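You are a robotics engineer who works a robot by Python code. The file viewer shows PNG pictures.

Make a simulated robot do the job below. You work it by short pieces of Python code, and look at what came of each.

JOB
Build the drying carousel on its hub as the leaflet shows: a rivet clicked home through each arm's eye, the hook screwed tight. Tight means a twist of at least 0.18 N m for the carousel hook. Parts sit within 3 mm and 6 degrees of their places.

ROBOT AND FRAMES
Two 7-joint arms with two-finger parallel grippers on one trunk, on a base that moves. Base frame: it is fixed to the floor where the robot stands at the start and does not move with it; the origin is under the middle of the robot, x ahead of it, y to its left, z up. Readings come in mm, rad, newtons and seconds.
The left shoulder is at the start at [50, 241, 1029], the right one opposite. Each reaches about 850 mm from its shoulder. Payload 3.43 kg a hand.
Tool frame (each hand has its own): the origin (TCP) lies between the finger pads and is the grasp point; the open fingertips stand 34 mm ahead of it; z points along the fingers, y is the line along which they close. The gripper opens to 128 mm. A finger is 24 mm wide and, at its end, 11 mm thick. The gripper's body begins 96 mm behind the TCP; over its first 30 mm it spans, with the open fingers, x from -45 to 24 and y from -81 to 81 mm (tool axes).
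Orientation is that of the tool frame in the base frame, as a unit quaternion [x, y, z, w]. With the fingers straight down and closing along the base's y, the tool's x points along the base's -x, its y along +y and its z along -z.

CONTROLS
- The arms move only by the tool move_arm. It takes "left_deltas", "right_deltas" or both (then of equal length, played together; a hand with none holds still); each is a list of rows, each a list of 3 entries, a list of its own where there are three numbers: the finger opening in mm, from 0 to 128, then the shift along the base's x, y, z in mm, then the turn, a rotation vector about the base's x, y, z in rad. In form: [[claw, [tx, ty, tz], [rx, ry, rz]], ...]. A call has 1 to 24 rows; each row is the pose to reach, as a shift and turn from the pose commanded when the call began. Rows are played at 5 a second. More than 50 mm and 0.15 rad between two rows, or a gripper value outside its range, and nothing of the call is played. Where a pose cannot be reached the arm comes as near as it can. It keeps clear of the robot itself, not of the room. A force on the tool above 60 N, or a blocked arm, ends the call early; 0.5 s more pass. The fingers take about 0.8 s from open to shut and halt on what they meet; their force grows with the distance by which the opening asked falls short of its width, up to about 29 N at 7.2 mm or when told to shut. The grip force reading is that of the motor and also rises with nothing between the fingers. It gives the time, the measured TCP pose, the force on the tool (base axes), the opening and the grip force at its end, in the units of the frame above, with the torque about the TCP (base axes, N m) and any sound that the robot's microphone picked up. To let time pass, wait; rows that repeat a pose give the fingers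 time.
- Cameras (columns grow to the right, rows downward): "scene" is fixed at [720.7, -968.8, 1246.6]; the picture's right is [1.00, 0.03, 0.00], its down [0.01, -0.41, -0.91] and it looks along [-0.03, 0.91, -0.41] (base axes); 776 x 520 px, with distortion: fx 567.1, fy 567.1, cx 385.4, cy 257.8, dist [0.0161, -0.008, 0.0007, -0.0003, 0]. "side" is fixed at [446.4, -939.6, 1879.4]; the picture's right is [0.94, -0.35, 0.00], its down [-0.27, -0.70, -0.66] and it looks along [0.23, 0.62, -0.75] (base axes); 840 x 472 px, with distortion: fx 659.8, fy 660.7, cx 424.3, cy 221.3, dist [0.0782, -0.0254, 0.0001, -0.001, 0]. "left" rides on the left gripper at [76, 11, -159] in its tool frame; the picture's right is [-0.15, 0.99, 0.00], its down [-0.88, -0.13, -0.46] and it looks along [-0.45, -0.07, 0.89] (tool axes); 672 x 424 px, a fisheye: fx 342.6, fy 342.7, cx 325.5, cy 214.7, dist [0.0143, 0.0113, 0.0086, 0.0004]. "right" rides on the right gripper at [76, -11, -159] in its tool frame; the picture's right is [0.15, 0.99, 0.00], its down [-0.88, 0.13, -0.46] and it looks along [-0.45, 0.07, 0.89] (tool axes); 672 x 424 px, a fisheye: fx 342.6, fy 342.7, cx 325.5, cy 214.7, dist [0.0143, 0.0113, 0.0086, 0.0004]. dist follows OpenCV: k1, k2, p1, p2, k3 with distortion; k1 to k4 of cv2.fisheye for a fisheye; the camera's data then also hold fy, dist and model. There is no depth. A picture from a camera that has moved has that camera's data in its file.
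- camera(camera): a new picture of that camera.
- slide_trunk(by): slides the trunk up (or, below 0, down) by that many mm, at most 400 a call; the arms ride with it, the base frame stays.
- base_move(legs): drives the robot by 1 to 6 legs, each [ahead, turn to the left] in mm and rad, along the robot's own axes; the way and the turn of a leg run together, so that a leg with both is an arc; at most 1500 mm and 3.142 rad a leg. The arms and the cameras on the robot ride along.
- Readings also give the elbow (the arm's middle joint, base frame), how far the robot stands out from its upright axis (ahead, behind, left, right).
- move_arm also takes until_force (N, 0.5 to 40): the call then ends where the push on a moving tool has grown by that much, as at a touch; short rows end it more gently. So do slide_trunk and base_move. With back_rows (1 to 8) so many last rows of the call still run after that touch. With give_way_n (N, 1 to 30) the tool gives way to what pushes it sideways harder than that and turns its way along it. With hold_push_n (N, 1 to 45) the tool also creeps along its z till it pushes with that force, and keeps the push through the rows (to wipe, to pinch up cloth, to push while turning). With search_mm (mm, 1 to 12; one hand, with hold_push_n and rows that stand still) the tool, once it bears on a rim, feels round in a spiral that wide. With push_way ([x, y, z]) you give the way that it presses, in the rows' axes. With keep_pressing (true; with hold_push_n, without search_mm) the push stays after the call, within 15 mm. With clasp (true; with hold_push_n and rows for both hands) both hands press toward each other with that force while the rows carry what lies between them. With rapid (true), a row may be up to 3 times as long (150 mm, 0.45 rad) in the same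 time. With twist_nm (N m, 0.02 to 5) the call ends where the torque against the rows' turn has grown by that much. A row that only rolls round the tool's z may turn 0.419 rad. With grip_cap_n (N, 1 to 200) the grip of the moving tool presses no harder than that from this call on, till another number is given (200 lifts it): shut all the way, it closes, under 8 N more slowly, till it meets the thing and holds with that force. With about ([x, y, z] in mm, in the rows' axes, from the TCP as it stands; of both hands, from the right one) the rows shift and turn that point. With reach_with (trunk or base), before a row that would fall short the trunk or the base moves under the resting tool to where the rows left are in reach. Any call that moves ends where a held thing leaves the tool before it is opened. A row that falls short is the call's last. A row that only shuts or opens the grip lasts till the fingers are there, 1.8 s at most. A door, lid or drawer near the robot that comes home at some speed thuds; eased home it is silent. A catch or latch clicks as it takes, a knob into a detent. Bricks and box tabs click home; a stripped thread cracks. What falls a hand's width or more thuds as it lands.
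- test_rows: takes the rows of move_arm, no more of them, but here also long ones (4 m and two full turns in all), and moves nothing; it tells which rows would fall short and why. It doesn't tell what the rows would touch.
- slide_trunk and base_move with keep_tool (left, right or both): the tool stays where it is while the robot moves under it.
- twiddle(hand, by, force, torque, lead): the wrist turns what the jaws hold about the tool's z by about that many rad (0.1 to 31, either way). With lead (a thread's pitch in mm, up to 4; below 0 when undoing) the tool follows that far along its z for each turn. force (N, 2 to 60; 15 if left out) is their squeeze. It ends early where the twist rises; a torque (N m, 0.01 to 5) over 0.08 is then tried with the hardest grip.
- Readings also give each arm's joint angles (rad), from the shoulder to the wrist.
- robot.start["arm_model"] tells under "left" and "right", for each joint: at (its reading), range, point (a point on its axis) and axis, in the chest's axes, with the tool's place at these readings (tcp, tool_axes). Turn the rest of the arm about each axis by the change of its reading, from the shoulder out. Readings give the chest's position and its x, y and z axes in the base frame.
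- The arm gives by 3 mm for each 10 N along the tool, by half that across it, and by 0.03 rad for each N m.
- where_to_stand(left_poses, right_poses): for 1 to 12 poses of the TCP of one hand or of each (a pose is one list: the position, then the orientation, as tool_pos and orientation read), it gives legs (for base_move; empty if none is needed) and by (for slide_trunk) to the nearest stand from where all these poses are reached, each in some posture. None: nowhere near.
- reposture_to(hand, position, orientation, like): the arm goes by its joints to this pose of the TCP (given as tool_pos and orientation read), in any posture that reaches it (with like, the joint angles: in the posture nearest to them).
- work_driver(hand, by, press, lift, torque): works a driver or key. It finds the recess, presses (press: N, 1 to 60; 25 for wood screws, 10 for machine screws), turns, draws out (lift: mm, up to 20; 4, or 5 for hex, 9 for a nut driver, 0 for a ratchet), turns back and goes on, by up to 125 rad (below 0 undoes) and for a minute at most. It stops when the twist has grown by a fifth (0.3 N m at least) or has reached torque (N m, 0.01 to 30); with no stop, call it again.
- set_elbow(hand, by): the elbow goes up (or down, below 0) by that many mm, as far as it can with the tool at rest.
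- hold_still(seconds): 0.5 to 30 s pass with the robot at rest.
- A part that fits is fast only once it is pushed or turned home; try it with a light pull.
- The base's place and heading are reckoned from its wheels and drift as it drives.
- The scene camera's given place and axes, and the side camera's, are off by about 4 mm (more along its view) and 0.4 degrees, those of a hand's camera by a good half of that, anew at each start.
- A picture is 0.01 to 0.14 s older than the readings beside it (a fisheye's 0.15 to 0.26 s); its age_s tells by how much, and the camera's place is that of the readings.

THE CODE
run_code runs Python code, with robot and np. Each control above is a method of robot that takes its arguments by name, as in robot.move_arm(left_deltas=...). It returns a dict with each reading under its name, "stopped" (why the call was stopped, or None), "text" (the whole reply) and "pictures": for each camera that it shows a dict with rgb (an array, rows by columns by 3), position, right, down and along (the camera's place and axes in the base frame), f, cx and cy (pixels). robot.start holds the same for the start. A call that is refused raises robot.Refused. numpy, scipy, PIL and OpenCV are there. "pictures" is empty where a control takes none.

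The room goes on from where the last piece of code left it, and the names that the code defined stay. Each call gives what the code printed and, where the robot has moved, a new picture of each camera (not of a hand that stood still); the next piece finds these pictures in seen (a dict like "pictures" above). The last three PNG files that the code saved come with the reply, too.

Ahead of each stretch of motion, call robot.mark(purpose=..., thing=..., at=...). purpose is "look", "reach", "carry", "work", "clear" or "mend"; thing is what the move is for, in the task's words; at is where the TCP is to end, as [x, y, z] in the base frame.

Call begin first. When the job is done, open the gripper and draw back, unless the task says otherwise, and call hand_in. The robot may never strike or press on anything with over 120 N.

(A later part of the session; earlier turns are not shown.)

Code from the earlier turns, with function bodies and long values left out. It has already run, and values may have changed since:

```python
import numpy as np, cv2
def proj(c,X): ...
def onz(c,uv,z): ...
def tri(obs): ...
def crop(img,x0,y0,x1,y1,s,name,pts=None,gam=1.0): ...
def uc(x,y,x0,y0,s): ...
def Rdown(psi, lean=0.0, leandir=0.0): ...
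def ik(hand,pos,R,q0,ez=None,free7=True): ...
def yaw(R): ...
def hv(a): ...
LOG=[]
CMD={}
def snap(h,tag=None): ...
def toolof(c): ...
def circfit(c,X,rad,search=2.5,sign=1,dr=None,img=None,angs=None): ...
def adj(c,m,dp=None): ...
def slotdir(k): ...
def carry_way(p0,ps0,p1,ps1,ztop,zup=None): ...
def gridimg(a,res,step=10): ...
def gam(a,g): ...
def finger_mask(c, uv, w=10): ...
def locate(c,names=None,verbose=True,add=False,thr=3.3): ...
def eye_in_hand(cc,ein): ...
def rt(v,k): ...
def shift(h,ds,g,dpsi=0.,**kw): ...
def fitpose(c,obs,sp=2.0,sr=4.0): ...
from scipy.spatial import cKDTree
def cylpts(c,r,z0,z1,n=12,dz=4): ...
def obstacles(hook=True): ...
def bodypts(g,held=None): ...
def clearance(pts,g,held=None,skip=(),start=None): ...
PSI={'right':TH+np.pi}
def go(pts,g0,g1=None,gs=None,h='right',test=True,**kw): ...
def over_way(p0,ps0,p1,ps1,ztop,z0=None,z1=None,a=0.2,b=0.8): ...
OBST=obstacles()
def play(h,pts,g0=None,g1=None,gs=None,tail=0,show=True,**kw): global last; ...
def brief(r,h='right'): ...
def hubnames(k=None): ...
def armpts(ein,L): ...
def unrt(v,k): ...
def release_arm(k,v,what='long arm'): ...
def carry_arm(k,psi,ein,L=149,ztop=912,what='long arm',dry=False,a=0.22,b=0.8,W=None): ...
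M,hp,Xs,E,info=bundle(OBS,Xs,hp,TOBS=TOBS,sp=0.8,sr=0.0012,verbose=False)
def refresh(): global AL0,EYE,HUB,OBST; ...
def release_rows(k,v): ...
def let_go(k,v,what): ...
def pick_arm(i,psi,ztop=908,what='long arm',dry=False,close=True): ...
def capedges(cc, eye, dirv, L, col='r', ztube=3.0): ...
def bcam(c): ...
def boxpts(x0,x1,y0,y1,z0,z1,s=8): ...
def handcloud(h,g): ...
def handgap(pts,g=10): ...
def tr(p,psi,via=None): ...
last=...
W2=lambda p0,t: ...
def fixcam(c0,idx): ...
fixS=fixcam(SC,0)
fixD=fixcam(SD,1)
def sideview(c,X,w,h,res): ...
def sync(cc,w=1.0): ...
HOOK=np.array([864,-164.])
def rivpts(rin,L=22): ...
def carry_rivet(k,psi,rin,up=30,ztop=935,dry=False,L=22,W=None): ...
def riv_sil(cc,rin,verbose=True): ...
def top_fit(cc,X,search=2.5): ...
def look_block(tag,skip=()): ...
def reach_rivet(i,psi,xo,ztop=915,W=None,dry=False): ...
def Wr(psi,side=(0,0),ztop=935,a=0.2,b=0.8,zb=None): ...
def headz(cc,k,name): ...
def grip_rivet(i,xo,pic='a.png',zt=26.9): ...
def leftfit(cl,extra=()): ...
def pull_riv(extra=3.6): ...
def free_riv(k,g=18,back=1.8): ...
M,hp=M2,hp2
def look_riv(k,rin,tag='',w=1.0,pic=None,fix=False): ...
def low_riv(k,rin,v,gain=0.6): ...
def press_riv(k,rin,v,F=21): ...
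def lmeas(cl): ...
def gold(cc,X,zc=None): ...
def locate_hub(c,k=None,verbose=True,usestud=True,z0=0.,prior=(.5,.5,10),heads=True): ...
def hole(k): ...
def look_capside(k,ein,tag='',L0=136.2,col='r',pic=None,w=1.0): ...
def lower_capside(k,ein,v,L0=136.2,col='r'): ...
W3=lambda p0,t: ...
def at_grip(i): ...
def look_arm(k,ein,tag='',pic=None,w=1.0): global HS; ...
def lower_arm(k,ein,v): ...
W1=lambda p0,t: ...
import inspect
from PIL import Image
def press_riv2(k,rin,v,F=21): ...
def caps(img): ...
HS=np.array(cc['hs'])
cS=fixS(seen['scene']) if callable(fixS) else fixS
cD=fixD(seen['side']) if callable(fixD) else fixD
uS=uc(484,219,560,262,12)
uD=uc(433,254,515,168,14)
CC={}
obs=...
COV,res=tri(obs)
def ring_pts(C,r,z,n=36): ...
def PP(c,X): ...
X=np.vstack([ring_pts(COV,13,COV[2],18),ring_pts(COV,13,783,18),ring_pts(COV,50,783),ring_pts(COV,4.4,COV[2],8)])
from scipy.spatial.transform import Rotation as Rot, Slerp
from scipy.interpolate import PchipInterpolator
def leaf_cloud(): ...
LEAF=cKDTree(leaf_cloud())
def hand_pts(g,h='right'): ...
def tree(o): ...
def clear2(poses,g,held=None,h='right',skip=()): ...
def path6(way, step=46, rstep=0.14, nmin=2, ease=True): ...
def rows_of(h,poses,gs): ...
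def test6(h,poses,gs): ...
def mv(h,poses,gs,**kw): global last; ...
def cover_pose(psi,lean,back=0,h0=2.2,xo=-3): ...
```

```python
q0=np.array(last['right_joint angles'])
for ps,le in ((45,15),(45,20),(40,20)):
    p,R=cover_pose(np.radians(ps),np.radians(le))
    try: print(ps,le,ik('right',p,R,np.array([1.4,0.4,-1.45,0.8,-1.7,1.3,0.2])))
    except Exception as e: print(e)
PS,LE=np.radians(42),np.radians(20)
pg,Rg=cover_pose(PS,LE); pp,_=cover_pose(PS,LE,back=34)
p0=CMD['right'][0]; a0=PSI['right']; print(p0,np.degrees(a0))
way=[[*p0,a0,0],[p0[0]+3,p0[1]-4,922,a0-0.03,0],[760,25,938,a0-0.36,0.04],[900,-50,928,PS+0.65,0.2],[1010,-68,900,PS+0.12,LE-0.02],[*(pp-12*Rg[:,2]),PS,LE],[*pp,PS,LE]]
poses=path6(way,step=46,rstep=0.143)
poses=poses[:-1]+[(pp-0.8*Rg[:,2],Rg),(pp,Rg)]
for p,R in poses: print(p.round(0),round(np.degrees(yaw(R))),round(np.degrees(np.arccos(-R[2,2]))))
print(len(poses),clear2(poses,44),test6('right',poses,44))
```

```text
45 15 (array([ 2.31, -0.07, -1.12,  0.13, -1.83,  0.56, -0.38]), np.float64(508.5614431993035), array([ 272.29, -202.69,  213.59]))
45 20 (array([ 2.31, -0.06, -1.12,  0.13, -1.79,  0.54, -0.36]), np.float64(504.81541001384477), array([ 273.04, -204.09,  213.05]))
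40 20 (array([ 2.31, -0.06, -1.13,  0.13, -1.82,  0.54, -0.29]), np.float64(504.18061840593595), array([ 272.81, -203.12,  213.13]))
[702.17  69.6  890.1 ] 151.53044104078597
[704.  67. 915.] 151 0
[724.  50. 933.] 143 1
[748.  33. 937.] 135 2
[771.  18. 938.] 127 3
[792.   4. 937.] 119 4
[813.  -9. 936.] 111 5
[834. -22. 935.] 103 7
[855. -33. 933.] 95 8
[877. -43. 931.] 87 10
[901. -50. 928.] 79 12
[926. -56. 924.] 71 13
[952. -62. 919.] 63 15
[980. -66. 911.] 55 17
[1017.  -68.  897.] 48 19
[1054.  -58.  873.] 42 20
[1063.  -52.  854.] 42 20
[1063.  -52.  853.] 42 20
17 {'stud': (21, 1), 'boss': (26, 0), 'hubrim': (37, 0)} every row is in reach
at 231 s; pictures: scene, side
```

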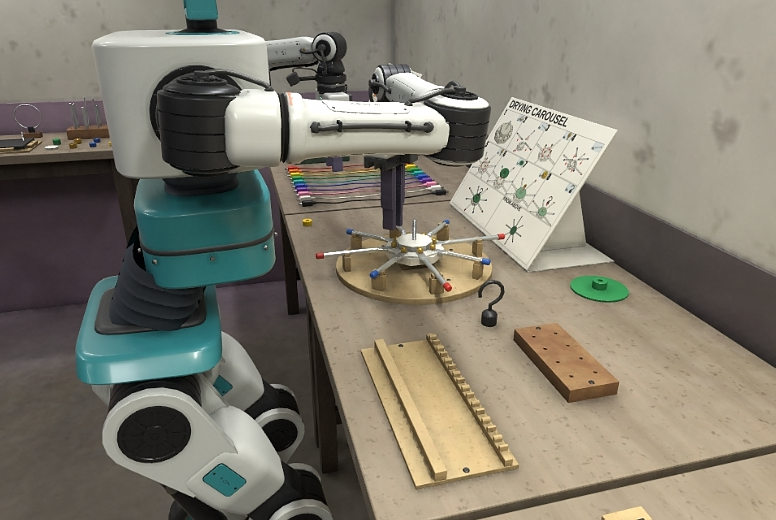

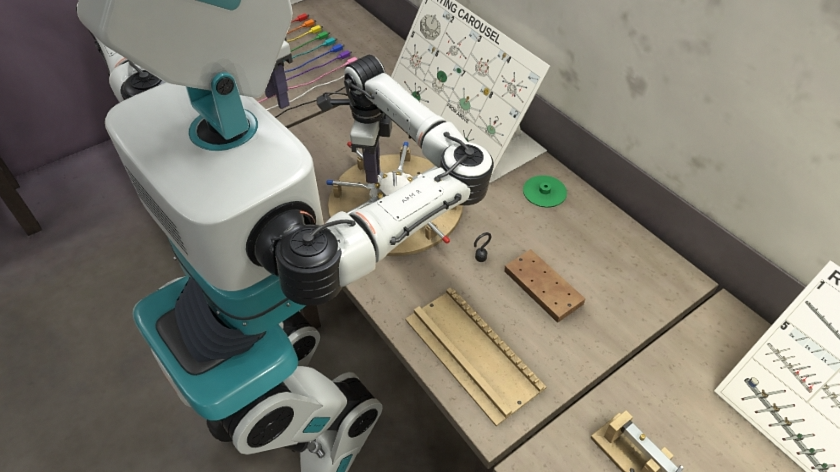

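```python
robot.mark(purpose="reach",thing="cover",at=pg.tolist())
gs=[17,17,22,30,38]+[44]*(len(poses)-5)
r=mv('right',poses,gs)
c=snap('right','over cover'); cc=adj(c,M['right'])
X=np.vstack([ring_pts(COV,13,COV[2],18),ring_pts(COV,50,782.7),ring_pts(COV,4.4,COV[2],8)])
print(toolof(c)[0])
crop(c['rgb'],230,50,430,250,5,'a.png',PP(cc,X))
```

```text
t 235.0 r [1064.5  -50.9  853.7] yaw 41.6 z [0.254, 0.225] F [-0.8, -0.6, -0.2] T [0.02, -0.02, 0.04] w 43.7 gf 0.1 q [1.38, 0.4, -1.36, 0.98, -1.86, 1.24, 0.2] chz 1125.9
[1065.12  -51.67  854.89]
at 235 s; pictures: scene, right, side, a.png
```

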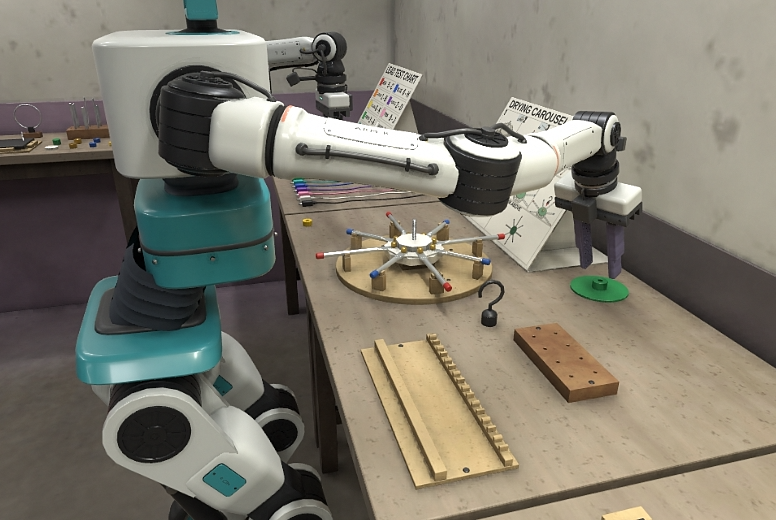

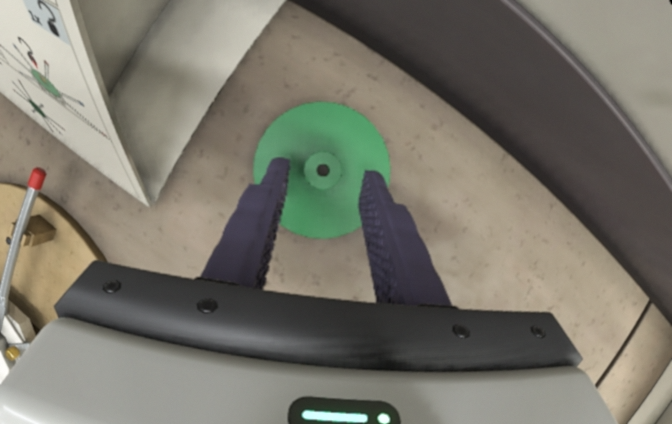

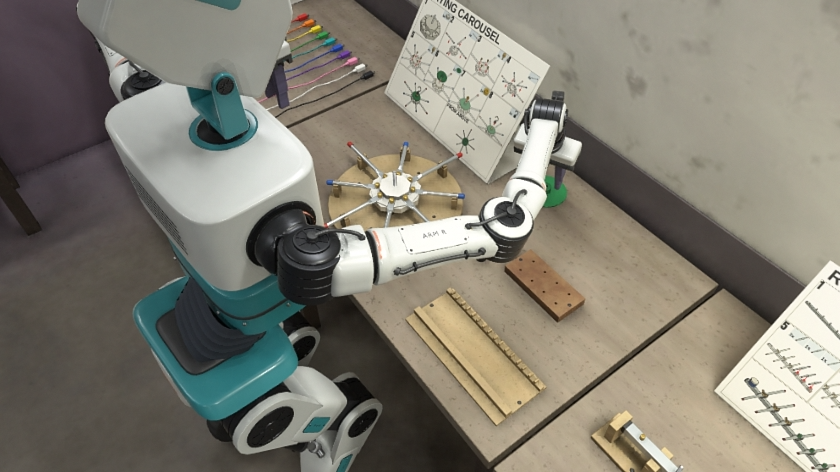

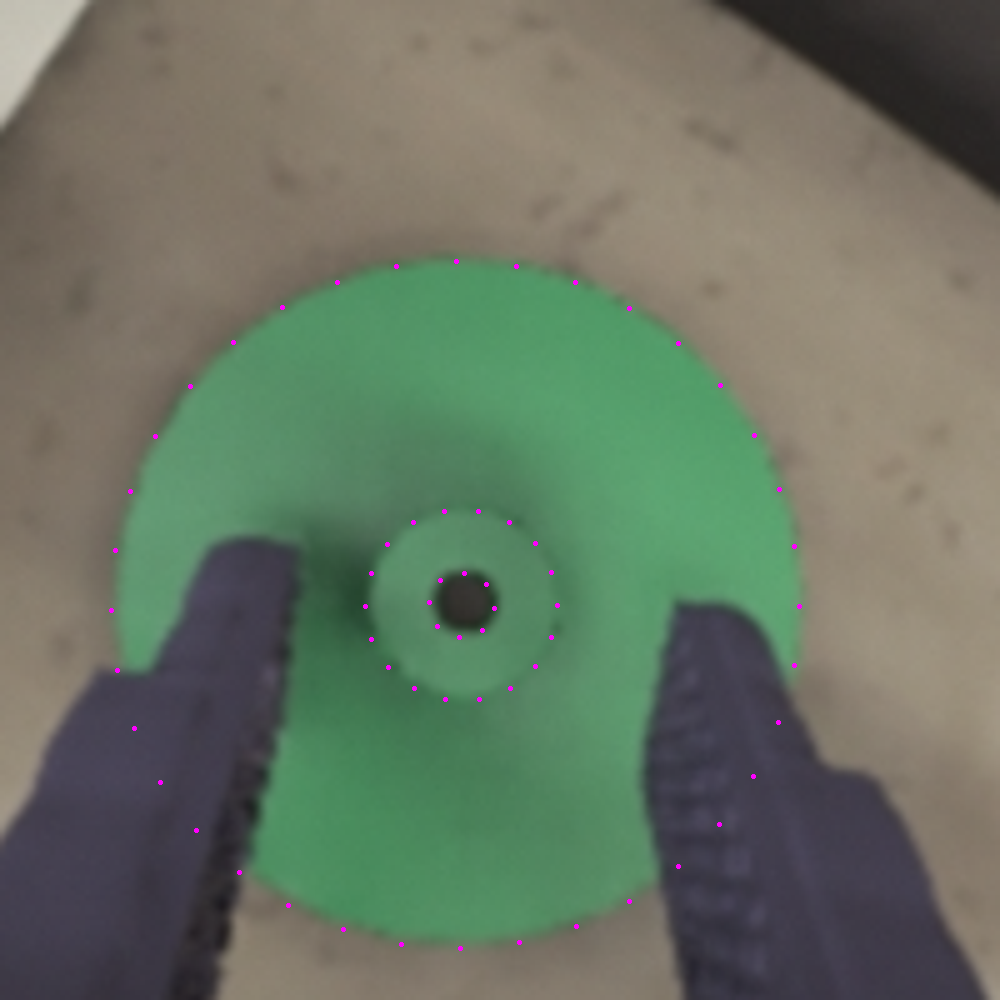

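```python
print(CMD['right'][0],pg)
CMD['right']=(0.45*CMD['right'][0]+0.55*(toolof(c)[0]+[0,0,-0.6]),CMD['right'][1])
p0=CMD['right'][0]; d=pg-p0
r=mv('right',[(p0+d*f,Rg) for f in (0.5,0.85,1,1)],[44,40,40,0])
c=snap('right','grip cover'); cc=adj(c,M['right']); print(toolof(c)[0])
X=np.vstack([ring_pts(COV,13,COV[2],18),ring_pts(COV,50,782.7),ring_pts(COV,4.4,COV[2],8)])
crop(c['rgb'],225,80,425,280,5,'a.png',PP(cc,X))
crop(robot.camera(camera='scene')['pictures']['scene']['rgb'],560,242,640,312,12,'b.png',None)
```

```text
[1062.84  -52.08  852.9 ] [1071.48  -44.3   820.95]
t 236.5 r [1071.2  -44.6  821. ] yaw 41.9 z [0.252, 0.225] F [0.2, 0.5, -0.3] T [0.02, -0.02, -0.02] w 24.4 gf 29.7 q [1.34, 0.34, -1.37, 0.87, -1.87, 1.18, 0.15] chz 1125.9
[1071.36  -43.84  821.82]
at 237 s; pictures: scene, right, side, a.png, b.png
```

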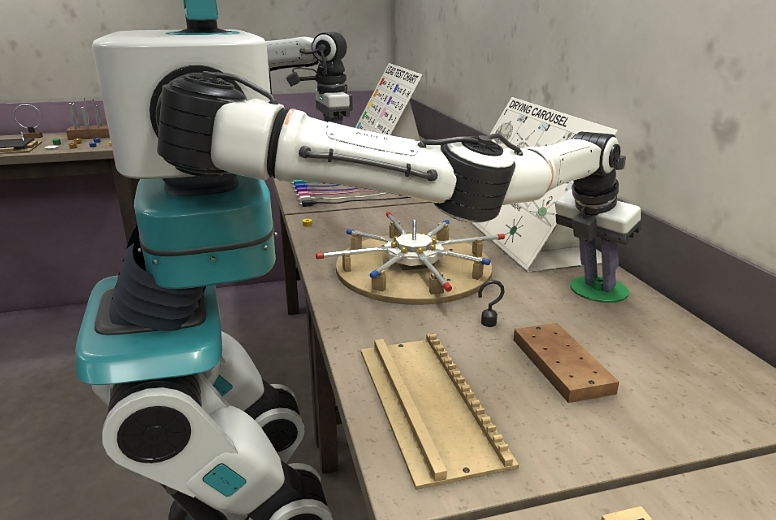

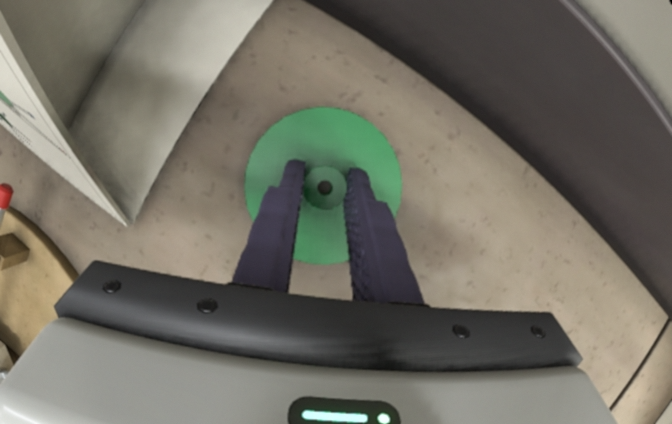

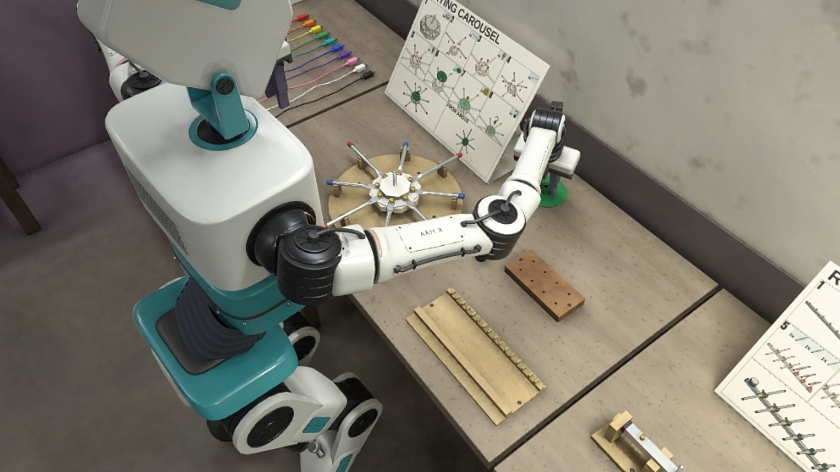

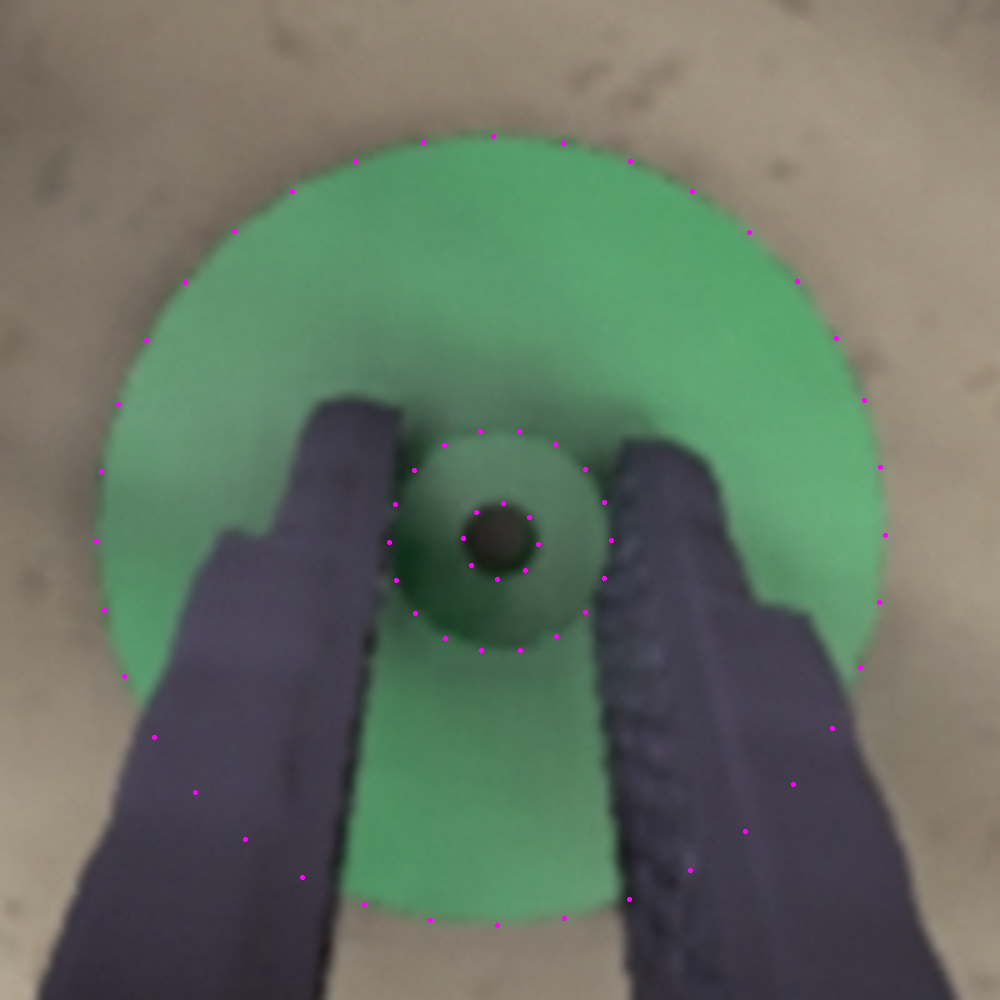

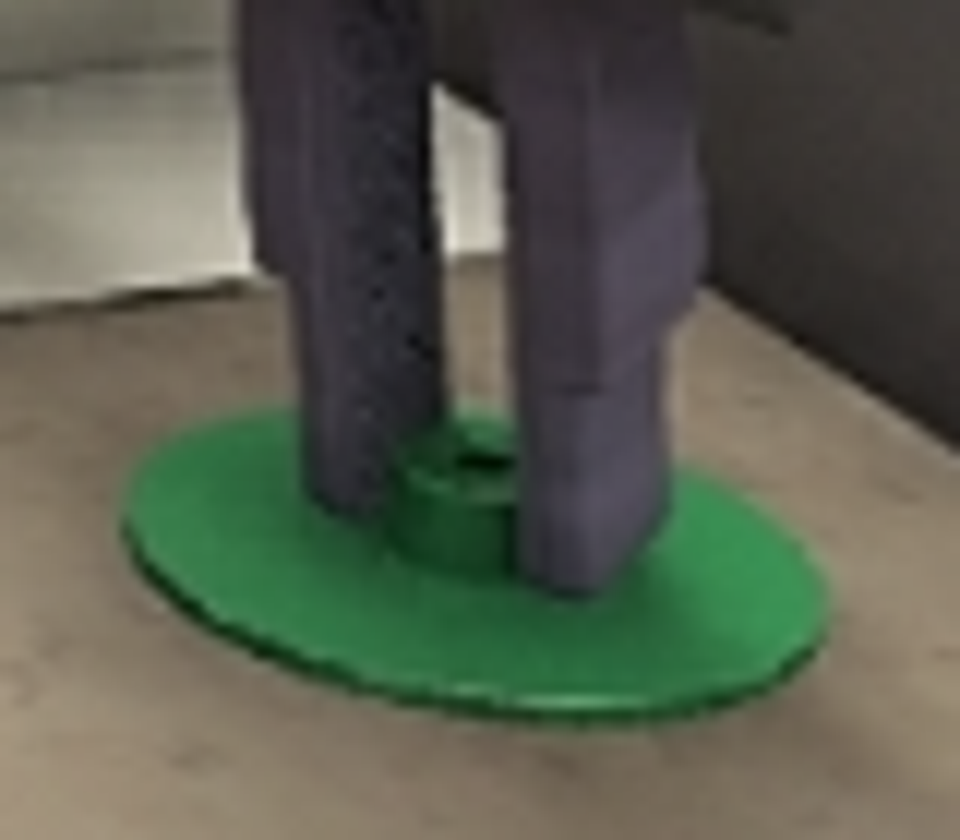

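```python
tp,tR=toolof(c)[0],toolof(c)[1]
Cb,uv,s=circfit(cc,COV,4.4,search=2); print(Cb-COV,s)
cin=tR.T@(Cb-tp); print('cin',cin, 'axis',tR.T@np.array([0,0,1.]))
STUD=Xs['stud']+np.r_[HS[:2]*0.3,0]; print(STUD)
held=np.vstack([ring_pts(Cb,50,779.6,40),ring_pts(Cb,30,779.6,24),ring_pts(Cb,8,779.6,8)]); held=(held-tp)@tR
tgt=STUD+[0,0,16.8+9]-Rg@cin
p0=CMD['right'][0]
way=[[*p0,PS,LE],[p0[0]-2,p0[1]-1,p0[2]+25,PS,LE],[1020,-48,905,PS,LE],[900,-20,tgt[2]+14,PS,LE],[790,26,tgt[2]+14,PS,LE],[*(tgt+[3,-1,4]),PS,LE],[*tgt,PS,LE]]
poses=path6(way,step=44); poses=poses[:-1]+[(tgt+[0,0,0.7],Rg),(tgt,Rg)]
for p,R in poses: print(p.round(0))
print(len(poses),clear2(poses,25,held),test6('right',poses,0))
```

```text
[0.19 0.18 0.  ] 3.7163460042524954
cin [-0.31  0.36 26.88] axis [ 0.34 -0.   -0.94]
[744.17  45.59 881.01]
[1070.  -45.  843.]
[1051.  -47.  879.]
[1019.  -48.  905.]
[984. -43. 925.]
[946. -34. 939.]
[907. -22. 946.]
[869.  -8. 946.]
[832.   9. 946.]
[794.  25. 946.]
[754.  35. 941.]
[737.  40. 933.]
[737.  40. 932.]
12 {'leaf': (38, 3), 'stud': (10, 11)} every row is in reach
at 237 s; pictures: scene, side
```

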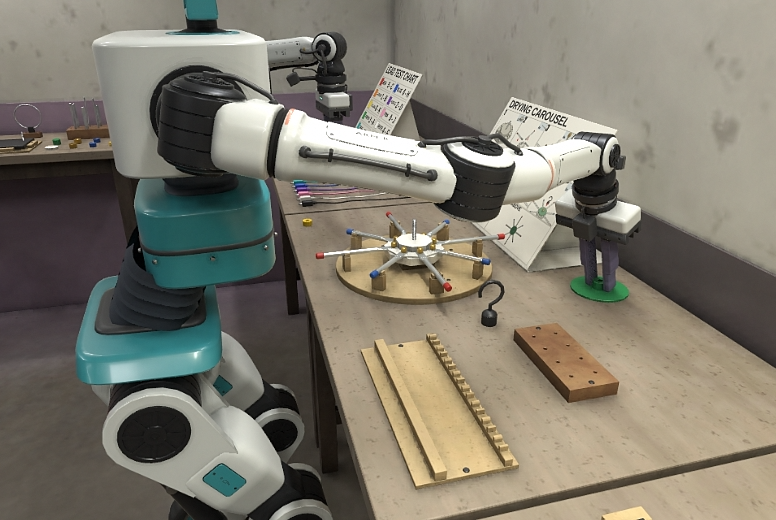

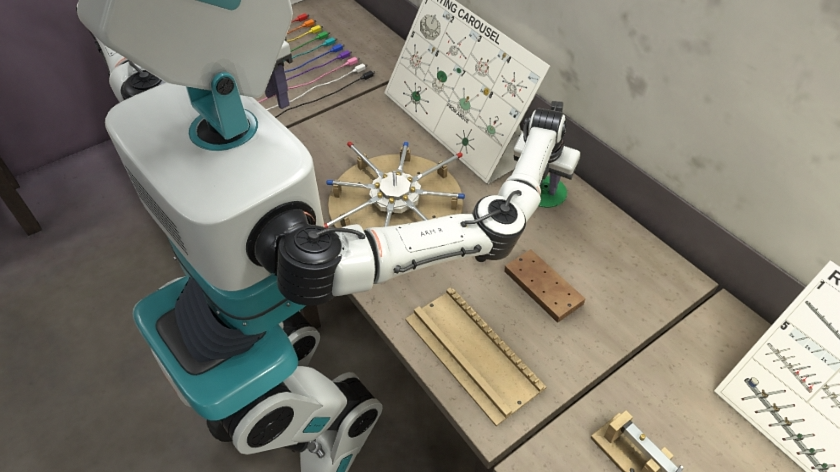

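```python
robot.mark(purpose="carry",thing="cover",at=(tgt-[0,0,51]).tolist())
r=mv('right',poses,0)
c=snap('right','cover hover'); cc=locate_hub(c,None,usestud=False,heads=False)
print(cc['n'],cc['tp'],toolof(c)[0])
Cn=cc['tp']+cc['tR']@cin; print('bore-stud',Cn-STUD)
X=np.vstack([ring_pts(Cn,4.4,Cn[2],8),ring_pts(Cn,50,Cn[2]-13.7),[STUD]])
crop(c['rgb'],205,70,445,290,4,'a.png',PP(cc,X))
crop(c['rgb'],305,168,345,208,20,'b.png',PP(cc,np.vstack([X,ring_pts(STUD,3.3,STUD[2],8)])),gam=1.5)
crop(robot.camera(camera='scene')['pictures']['scene']['rgb'],370,180,460,260,10,'c.png',None)
```

```text
t 239.3 r [736.6  38.4 931.4] yaw 41.9 z [0.252, 0.225] F [0.6, 0.5, -1.5] T [0.0, -0.01, 0.01] w 24.4 gf 29.3 q [1.48, 0.25, -1.4, 1.98, -1.94, 1.66, 1.31] chz 1125.9
locate [ 1.63  0.11  0.72  0.08 -0.07  0.1 ] hub shift [ 0.67  0.01 -0.98] tp [737.53  40.08 931.28] j0:0.0 j1:0.1 j2:0.2 j3:0.1
4 [737.53  40.08 931.28] [735.9   39.97 930.56]
bore-stud [ 0.2   0.08 24.88]
at 239 s; pictures: scene, right, side, a.png, b.png, c.png
```

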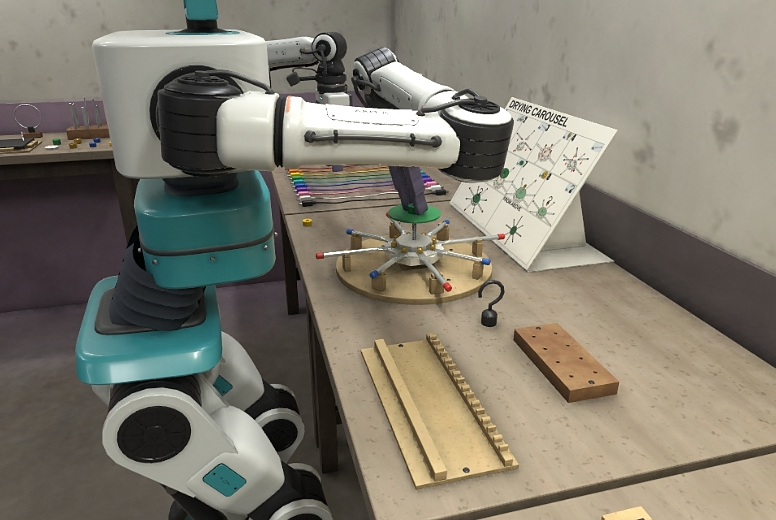

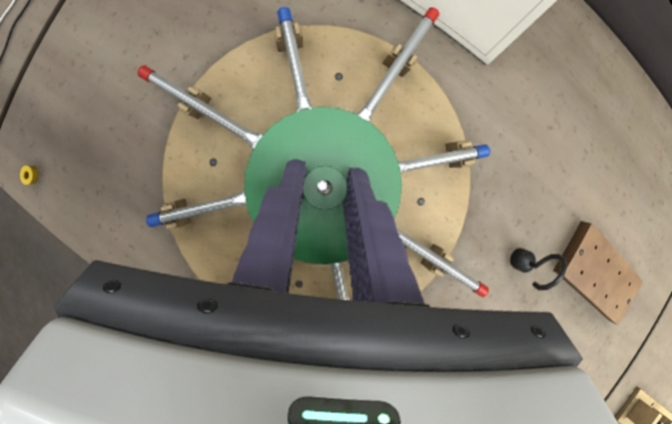

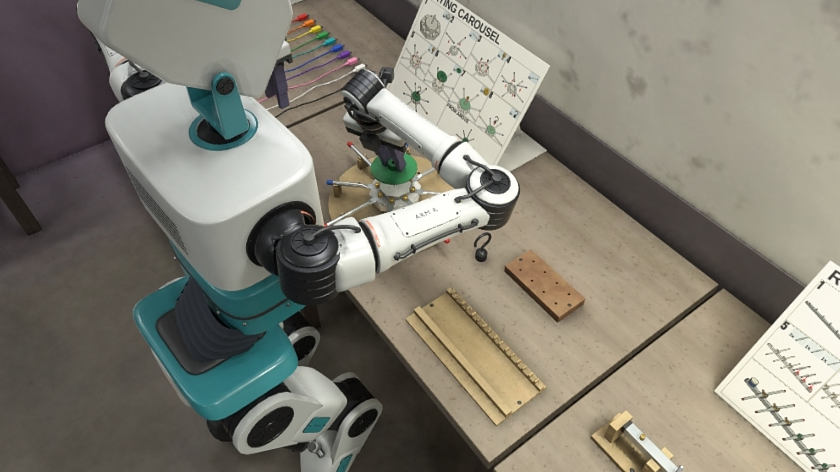

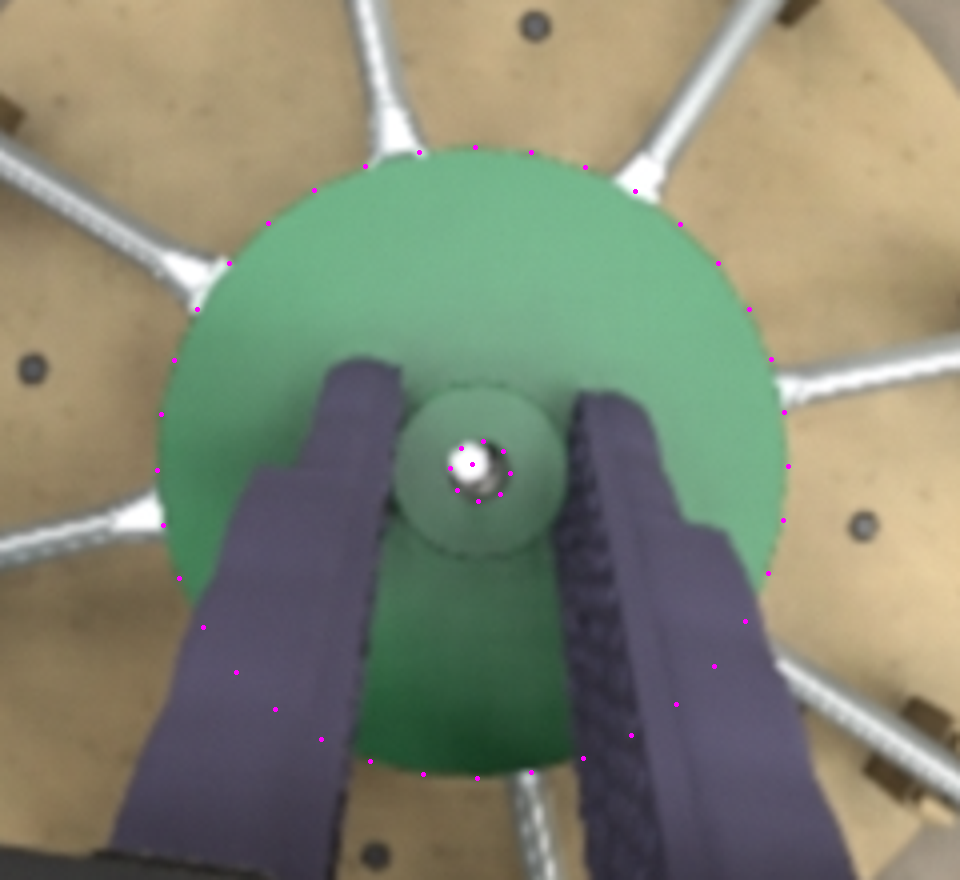

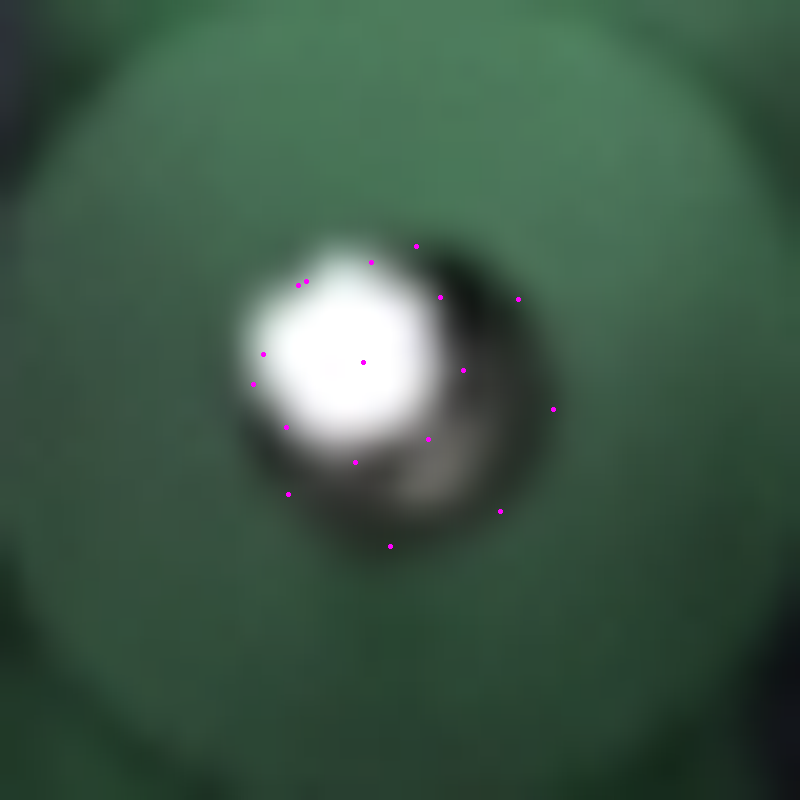

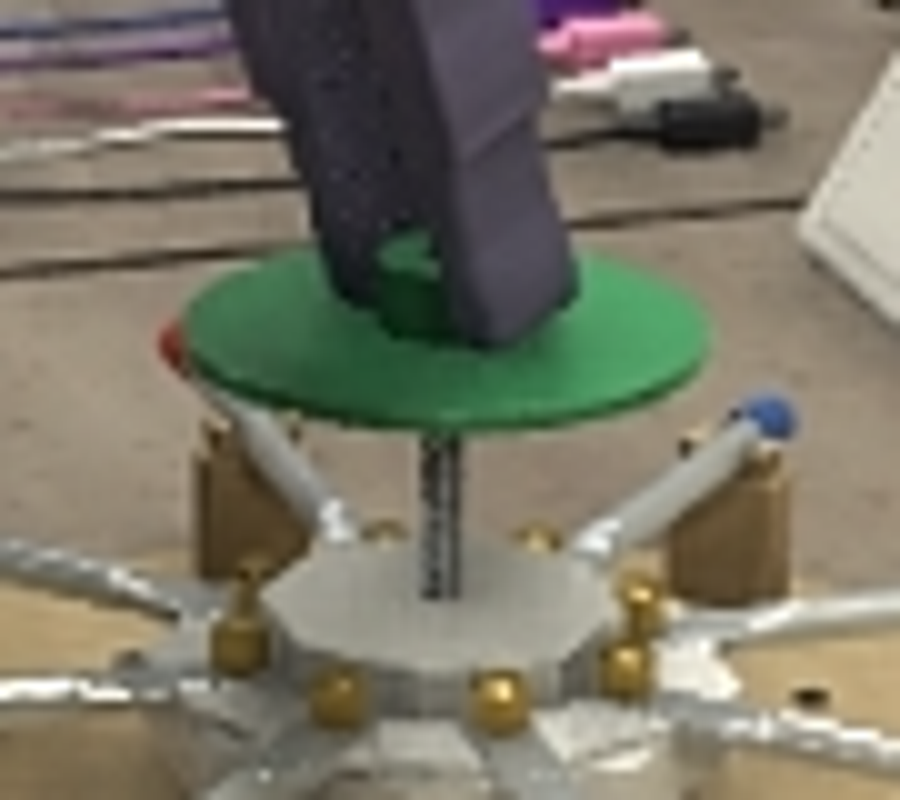

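```python
St=onz(cc,uc(342,350,305,168,20),881.0); Cn2=onz(cc,uc(399,398,305,168,20),Cn[2]); print(St,Cn2)
d=np.r_[(St-Cn2)[:2],0]; print(d)
CMD['right']=(cc['tp'].copy(),Rg)
p0=CMD['right'][0]; gap=Cn[2]-16.8-881
r=mv('right',[(p0+d*0.9+[0,0,-z],Rg) for z in (gap*0.4,gap-2,gap+1,gap+5,gap+12,gap+22,gap+32,gap+39,gap+42,gap+44.5)],0,until_force=4)
c=snap('right','cover down'); cc=locate_hub(c,None,usestud=False,heads=False)
Cn=cc['tp']+cc['tR']@cin; print('bore-stud',Cn-St, 'cover bottom',Cn[2]-16.8)
crop(c['rgb'],305,168,345,208,20,'b.png',PP(cc,np.vstack([ring_pts(Cn,4.4,Cn[2],8),ring_pts(St,3.3,St[2],8)])),gam=1.5)
crop(robot.camera(camera='scene')['pictures']['scene']['rgb'],370,190,460,270,10,'c.png',None)
```

```text
[743.9   46.37 881.  ] [744.24  45.74 905.88]
[-0.34  0.63  0.  ]
t 242.3 r [737.9  40.  879.1] yaw 41.9 z [0.253, 0.227] F [0.6, -0.3, 2.1] T [0.0, 0.01, 0.0] w 24.4 gf 29.6 q [1.39, 0.26, -1.49, 1.98, -2.06, 1.59, 1.31] chz 1125.9
locate [-0.14 -1.46 -0.48 -0.06  0.04 -0.2 ] hub shift [ 0.67  0.01 -0.98] tp [737.    40.71 880.03] j0:0.1 j1:0.0 j3:0.0
bore-stud [ -0.03  -0.03 -26.34] cover bottom 837.8575371074118
at 242 s; pictures: scene, right, side, b.png, c.png
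```

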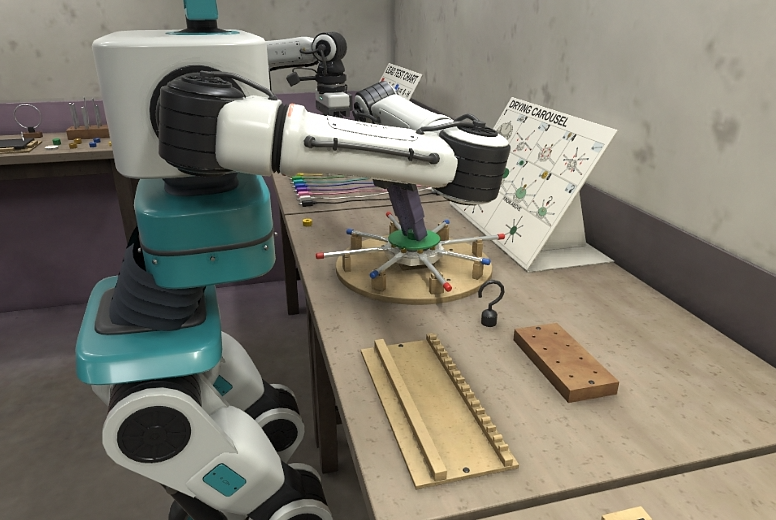

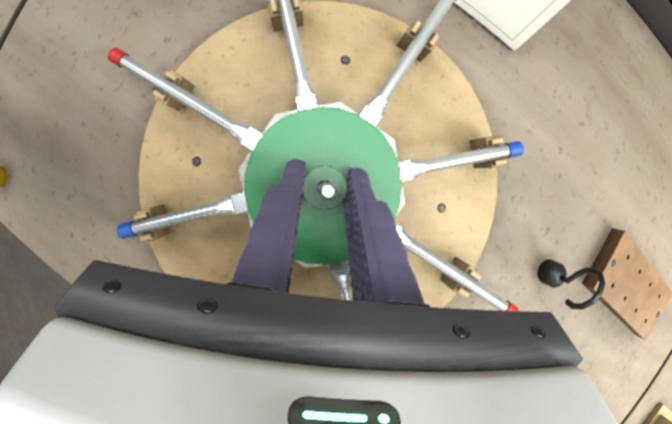

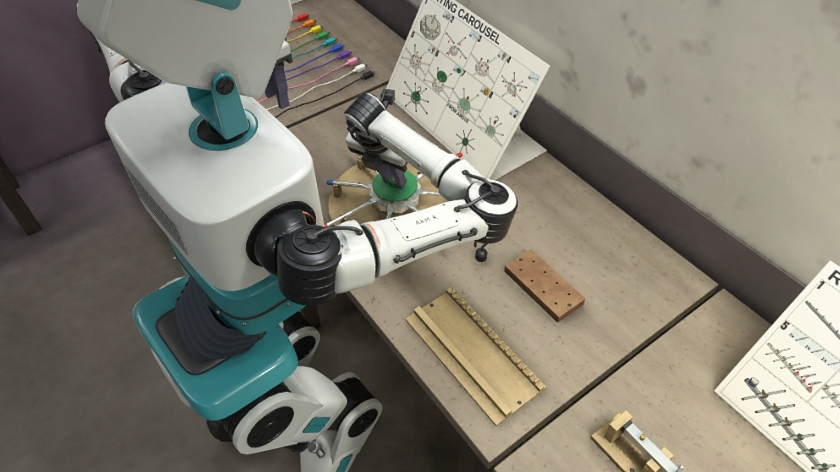

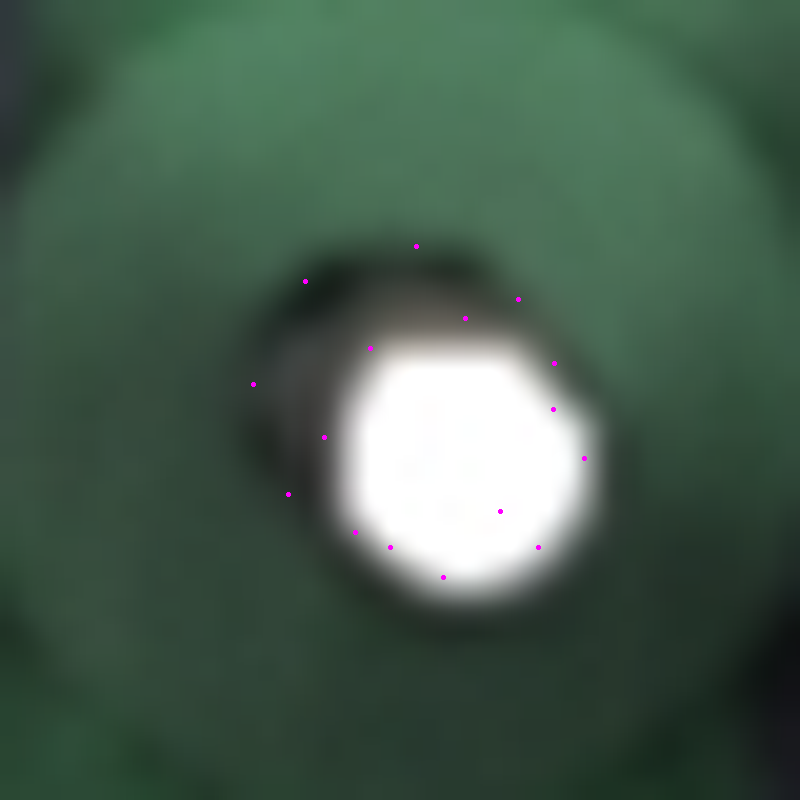

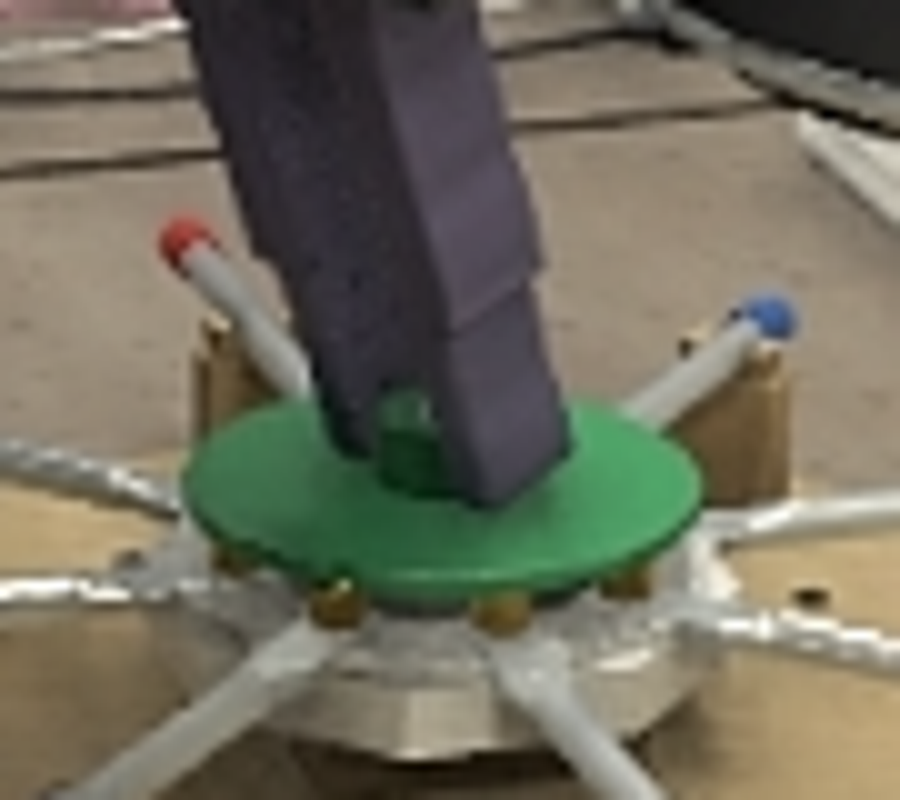

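```python
CMD['right']=(cc['tp']+[0,0,-1.0],Rg); cc_cd=cc
sc=robot.camera(camera='scene')['pictures']['scene']; cS=fixS(sc)
sd=robot.camera(camera='side')['pictures']['side']; cD=fixD(sd)
crop(sc['rgb'],470,275,512,332,18,'a.png',None,gam=1.6)
views={}
for i in (97,104):
    c_=LOG[i]; 
    views[i]=locate(c_,['rscr0','rscr1','rt6','rt7'],verbose=True)
for i,k in ((94,5),(99,5),(132+2,None),(132+3,None)):
    if i<len(LOG):
        print(i,LOG[i]['tag'])
        views[i]=locate_hub(LOG[i],k,usestud=False,heads=False,verbose=False)
print(HOOK)
H0=np.array([864,-164,820.])
ims=[]
for i,cv in views.items():
    u=np.ravel(proj(cv,H0)); x0,y0=int(u[0])-50,int(u[1])-50; x0=max(0,min(x0,572)); y0=max(0,y0); print(i,x0,y0)
    a=cv['rgb'][y0:y0+100,x0:x0+100].astype(float); a=(255*(a/255)**(1/1.7)).astype(np.uint8)
    ims.append(np.array(Image.fromarray(a).resize((500,500),Image.BICUBIC)))
while len(ims)%3: ims.append(np.zeros_like(ims[0]))
Image.fromarray(np.vstack([np.hstack(ims[i:i+3]) for i in range(0,len(ims),3)])).save('b.png')
```

```text
locate dp [-0.77 -1.51  0.39 -0.06 -0.02 -0.53] tp [ 932.18 -303.9   838.8 ] yaw 16.54 rscr0:0.4 rscr1:0.3 rt6:0.1 rt7:0.2
locate dp [-0.63 -0.69  0.65  0.02  0.01 -0.14] tp [ 954.73 -331.68  837.69] yaw 16.43 rscr0:0.2 rt6:0.1 rt7:0.2
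94 arm5 down
99 riv5 low
134 cover hover
135 cover down
[ 864. -164.]
97 40 148
104 7 162
94 522 207
99 480 235
134 490 216
135 522 231
at 242 s; pictures: a.png, b.png
```

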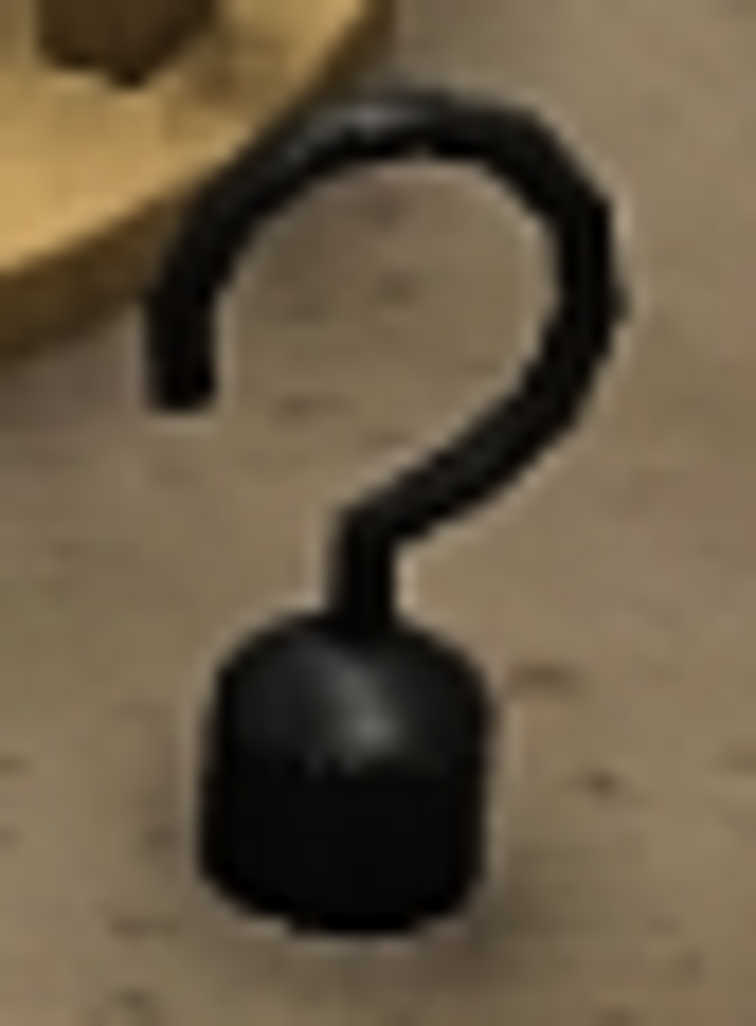

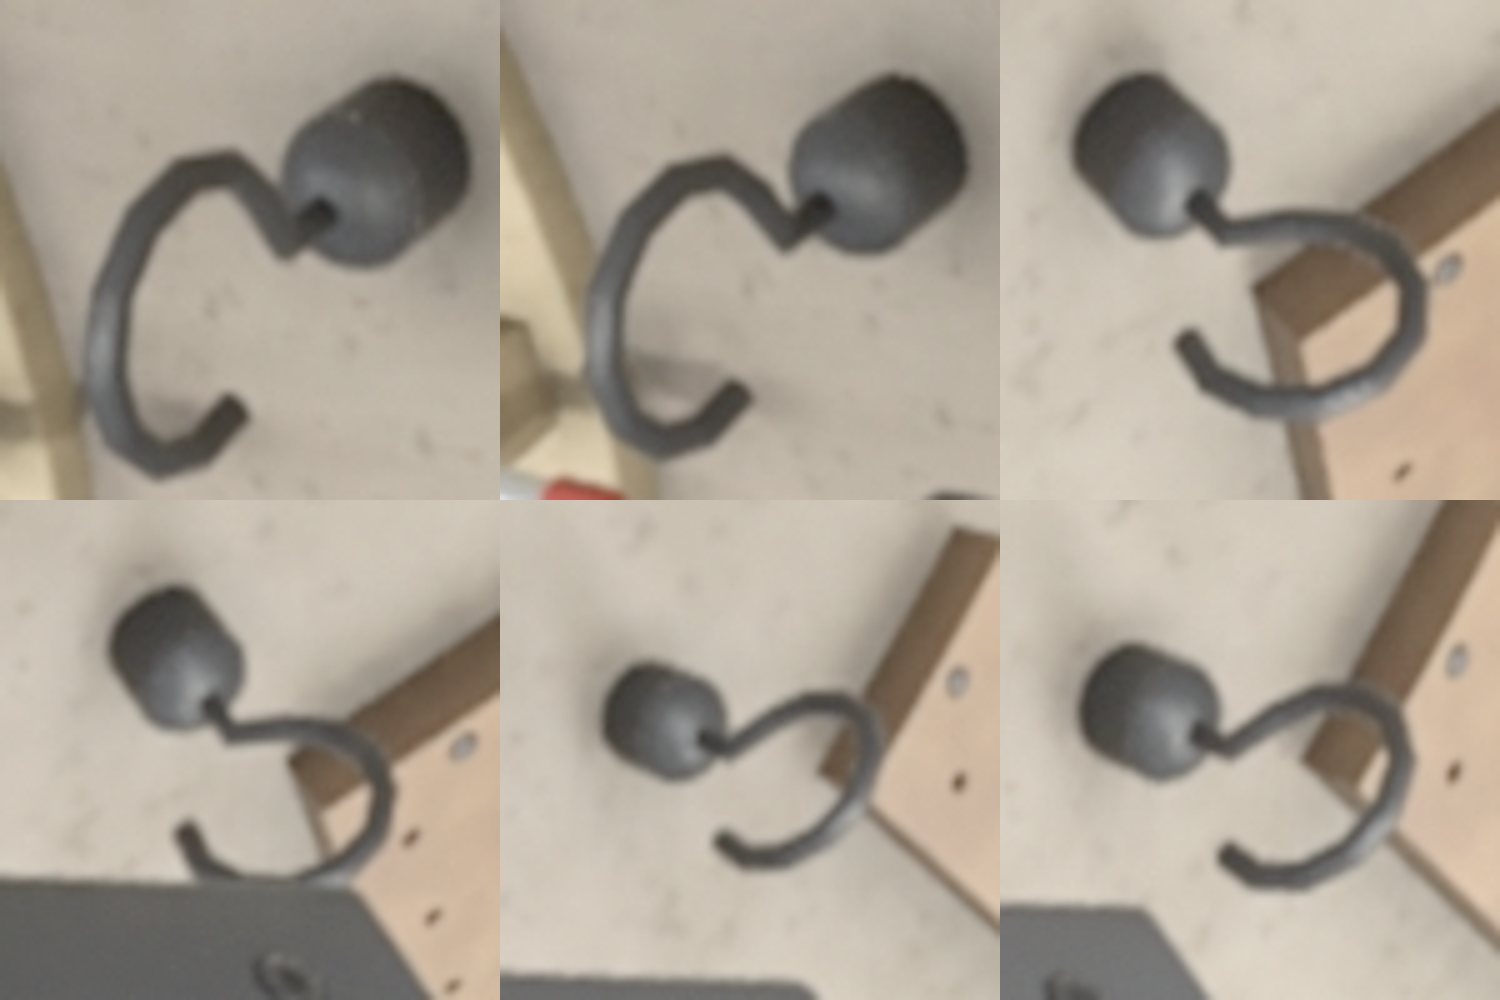

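```python
org={97:(40,148),104:(7,162),94:(522,207),134:(490,216),135:(522,231)}
fe={'bend':{97:(290,243),104:(287,235),94:(226,232),134:(228,250),135:(227,248),'s':(368,530)},
    'tip':{97:(238,405),104:(240,388),94:(185,338),134:(222,338),135:(227,353),'s':(182,402)},
    'root':{97:(322,212),104:(320,205),94:(200,203),134:(206,240),135:(200,235),'s':(362,632)}}
HK={}
for n,dd in fe.items():
    ob=[(views[i],uc(*uv,*org[i],5)) if i!='s' else (cS,uc(*uv,470,275,18)) for i,uv in dd.items()]
    HK[n],res=tri(ob); print(n,HK[n],np.round(np.array(res).ravel(),1))
ax=0.5*(HK['bend']+HK['root']); dd=HK['tip']-ax; print(ax,np.degrees(np.arctan2(dd[1],dd[0])),np.hypot(*dd[:2]))
def hookpts(ax,al,rb=12,zb=779.6,hb=17,zc=838.5,Rl=18.5):
    X=[ring_pts(ax,rb,zb,16),ring_pts(ax,rb,zb+hb,16)]
    X.append([np.r_[ax[:2],zc]+Rl*np.cos(a)*hv(al)+[0,0,Rl*np.sin(a)] for a in np.radians(np.arange(-20,220,20))])
    return np.vstack(X)
al=np.arctan2(dd[1],dd[0]); X=hookpts(ax,al)
ims=[]
for i in (97,94,135):
    crop(views[i]['rgb'],org[i][0],org[i][1],org[i][0]+100,org[i][1]+100,6,'t.png',PP(views[i],X),gam=0.6); ims.append(np.array(Image.open('t.png').convert('RGB')))
crop(sc['rgb'],462,274,522,334,10,'t.png',PP(cS,X),gam=0.6); ims.append(np.array(Image.open('t.png').convert('RGB')))
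Image.fromarray(np.vstack([np.hstack(ims[:2]),np.hstack(ims[2:])])).save('a.png')
import os; os.remove('t.png')
```

```text
bend [ 862.97 -164.51  812.16] [-0.4 -0.6  0.   0.2  0.1  0.2  0.2  0.2  0.1 -0.2 -0.3  0.2]
tip [ 845.63 -167.94  827.45] [ 0.1 -0.3  0.6  0.3  0.4  0.1 -0.1  0.3 -0.4 -0.4  0.  -0.3]
root [ 863.38 -164.68  803.07] [ 0.3 -0.1  0.7  0.4  0.   0.2  0.  -0.2 -0.2 -0.5 -0.1 -0.4]
[ 863.18 -164.6   807.61] -169.19415932017614 17.858134782656403
at 242 s; pictures: a.png
```

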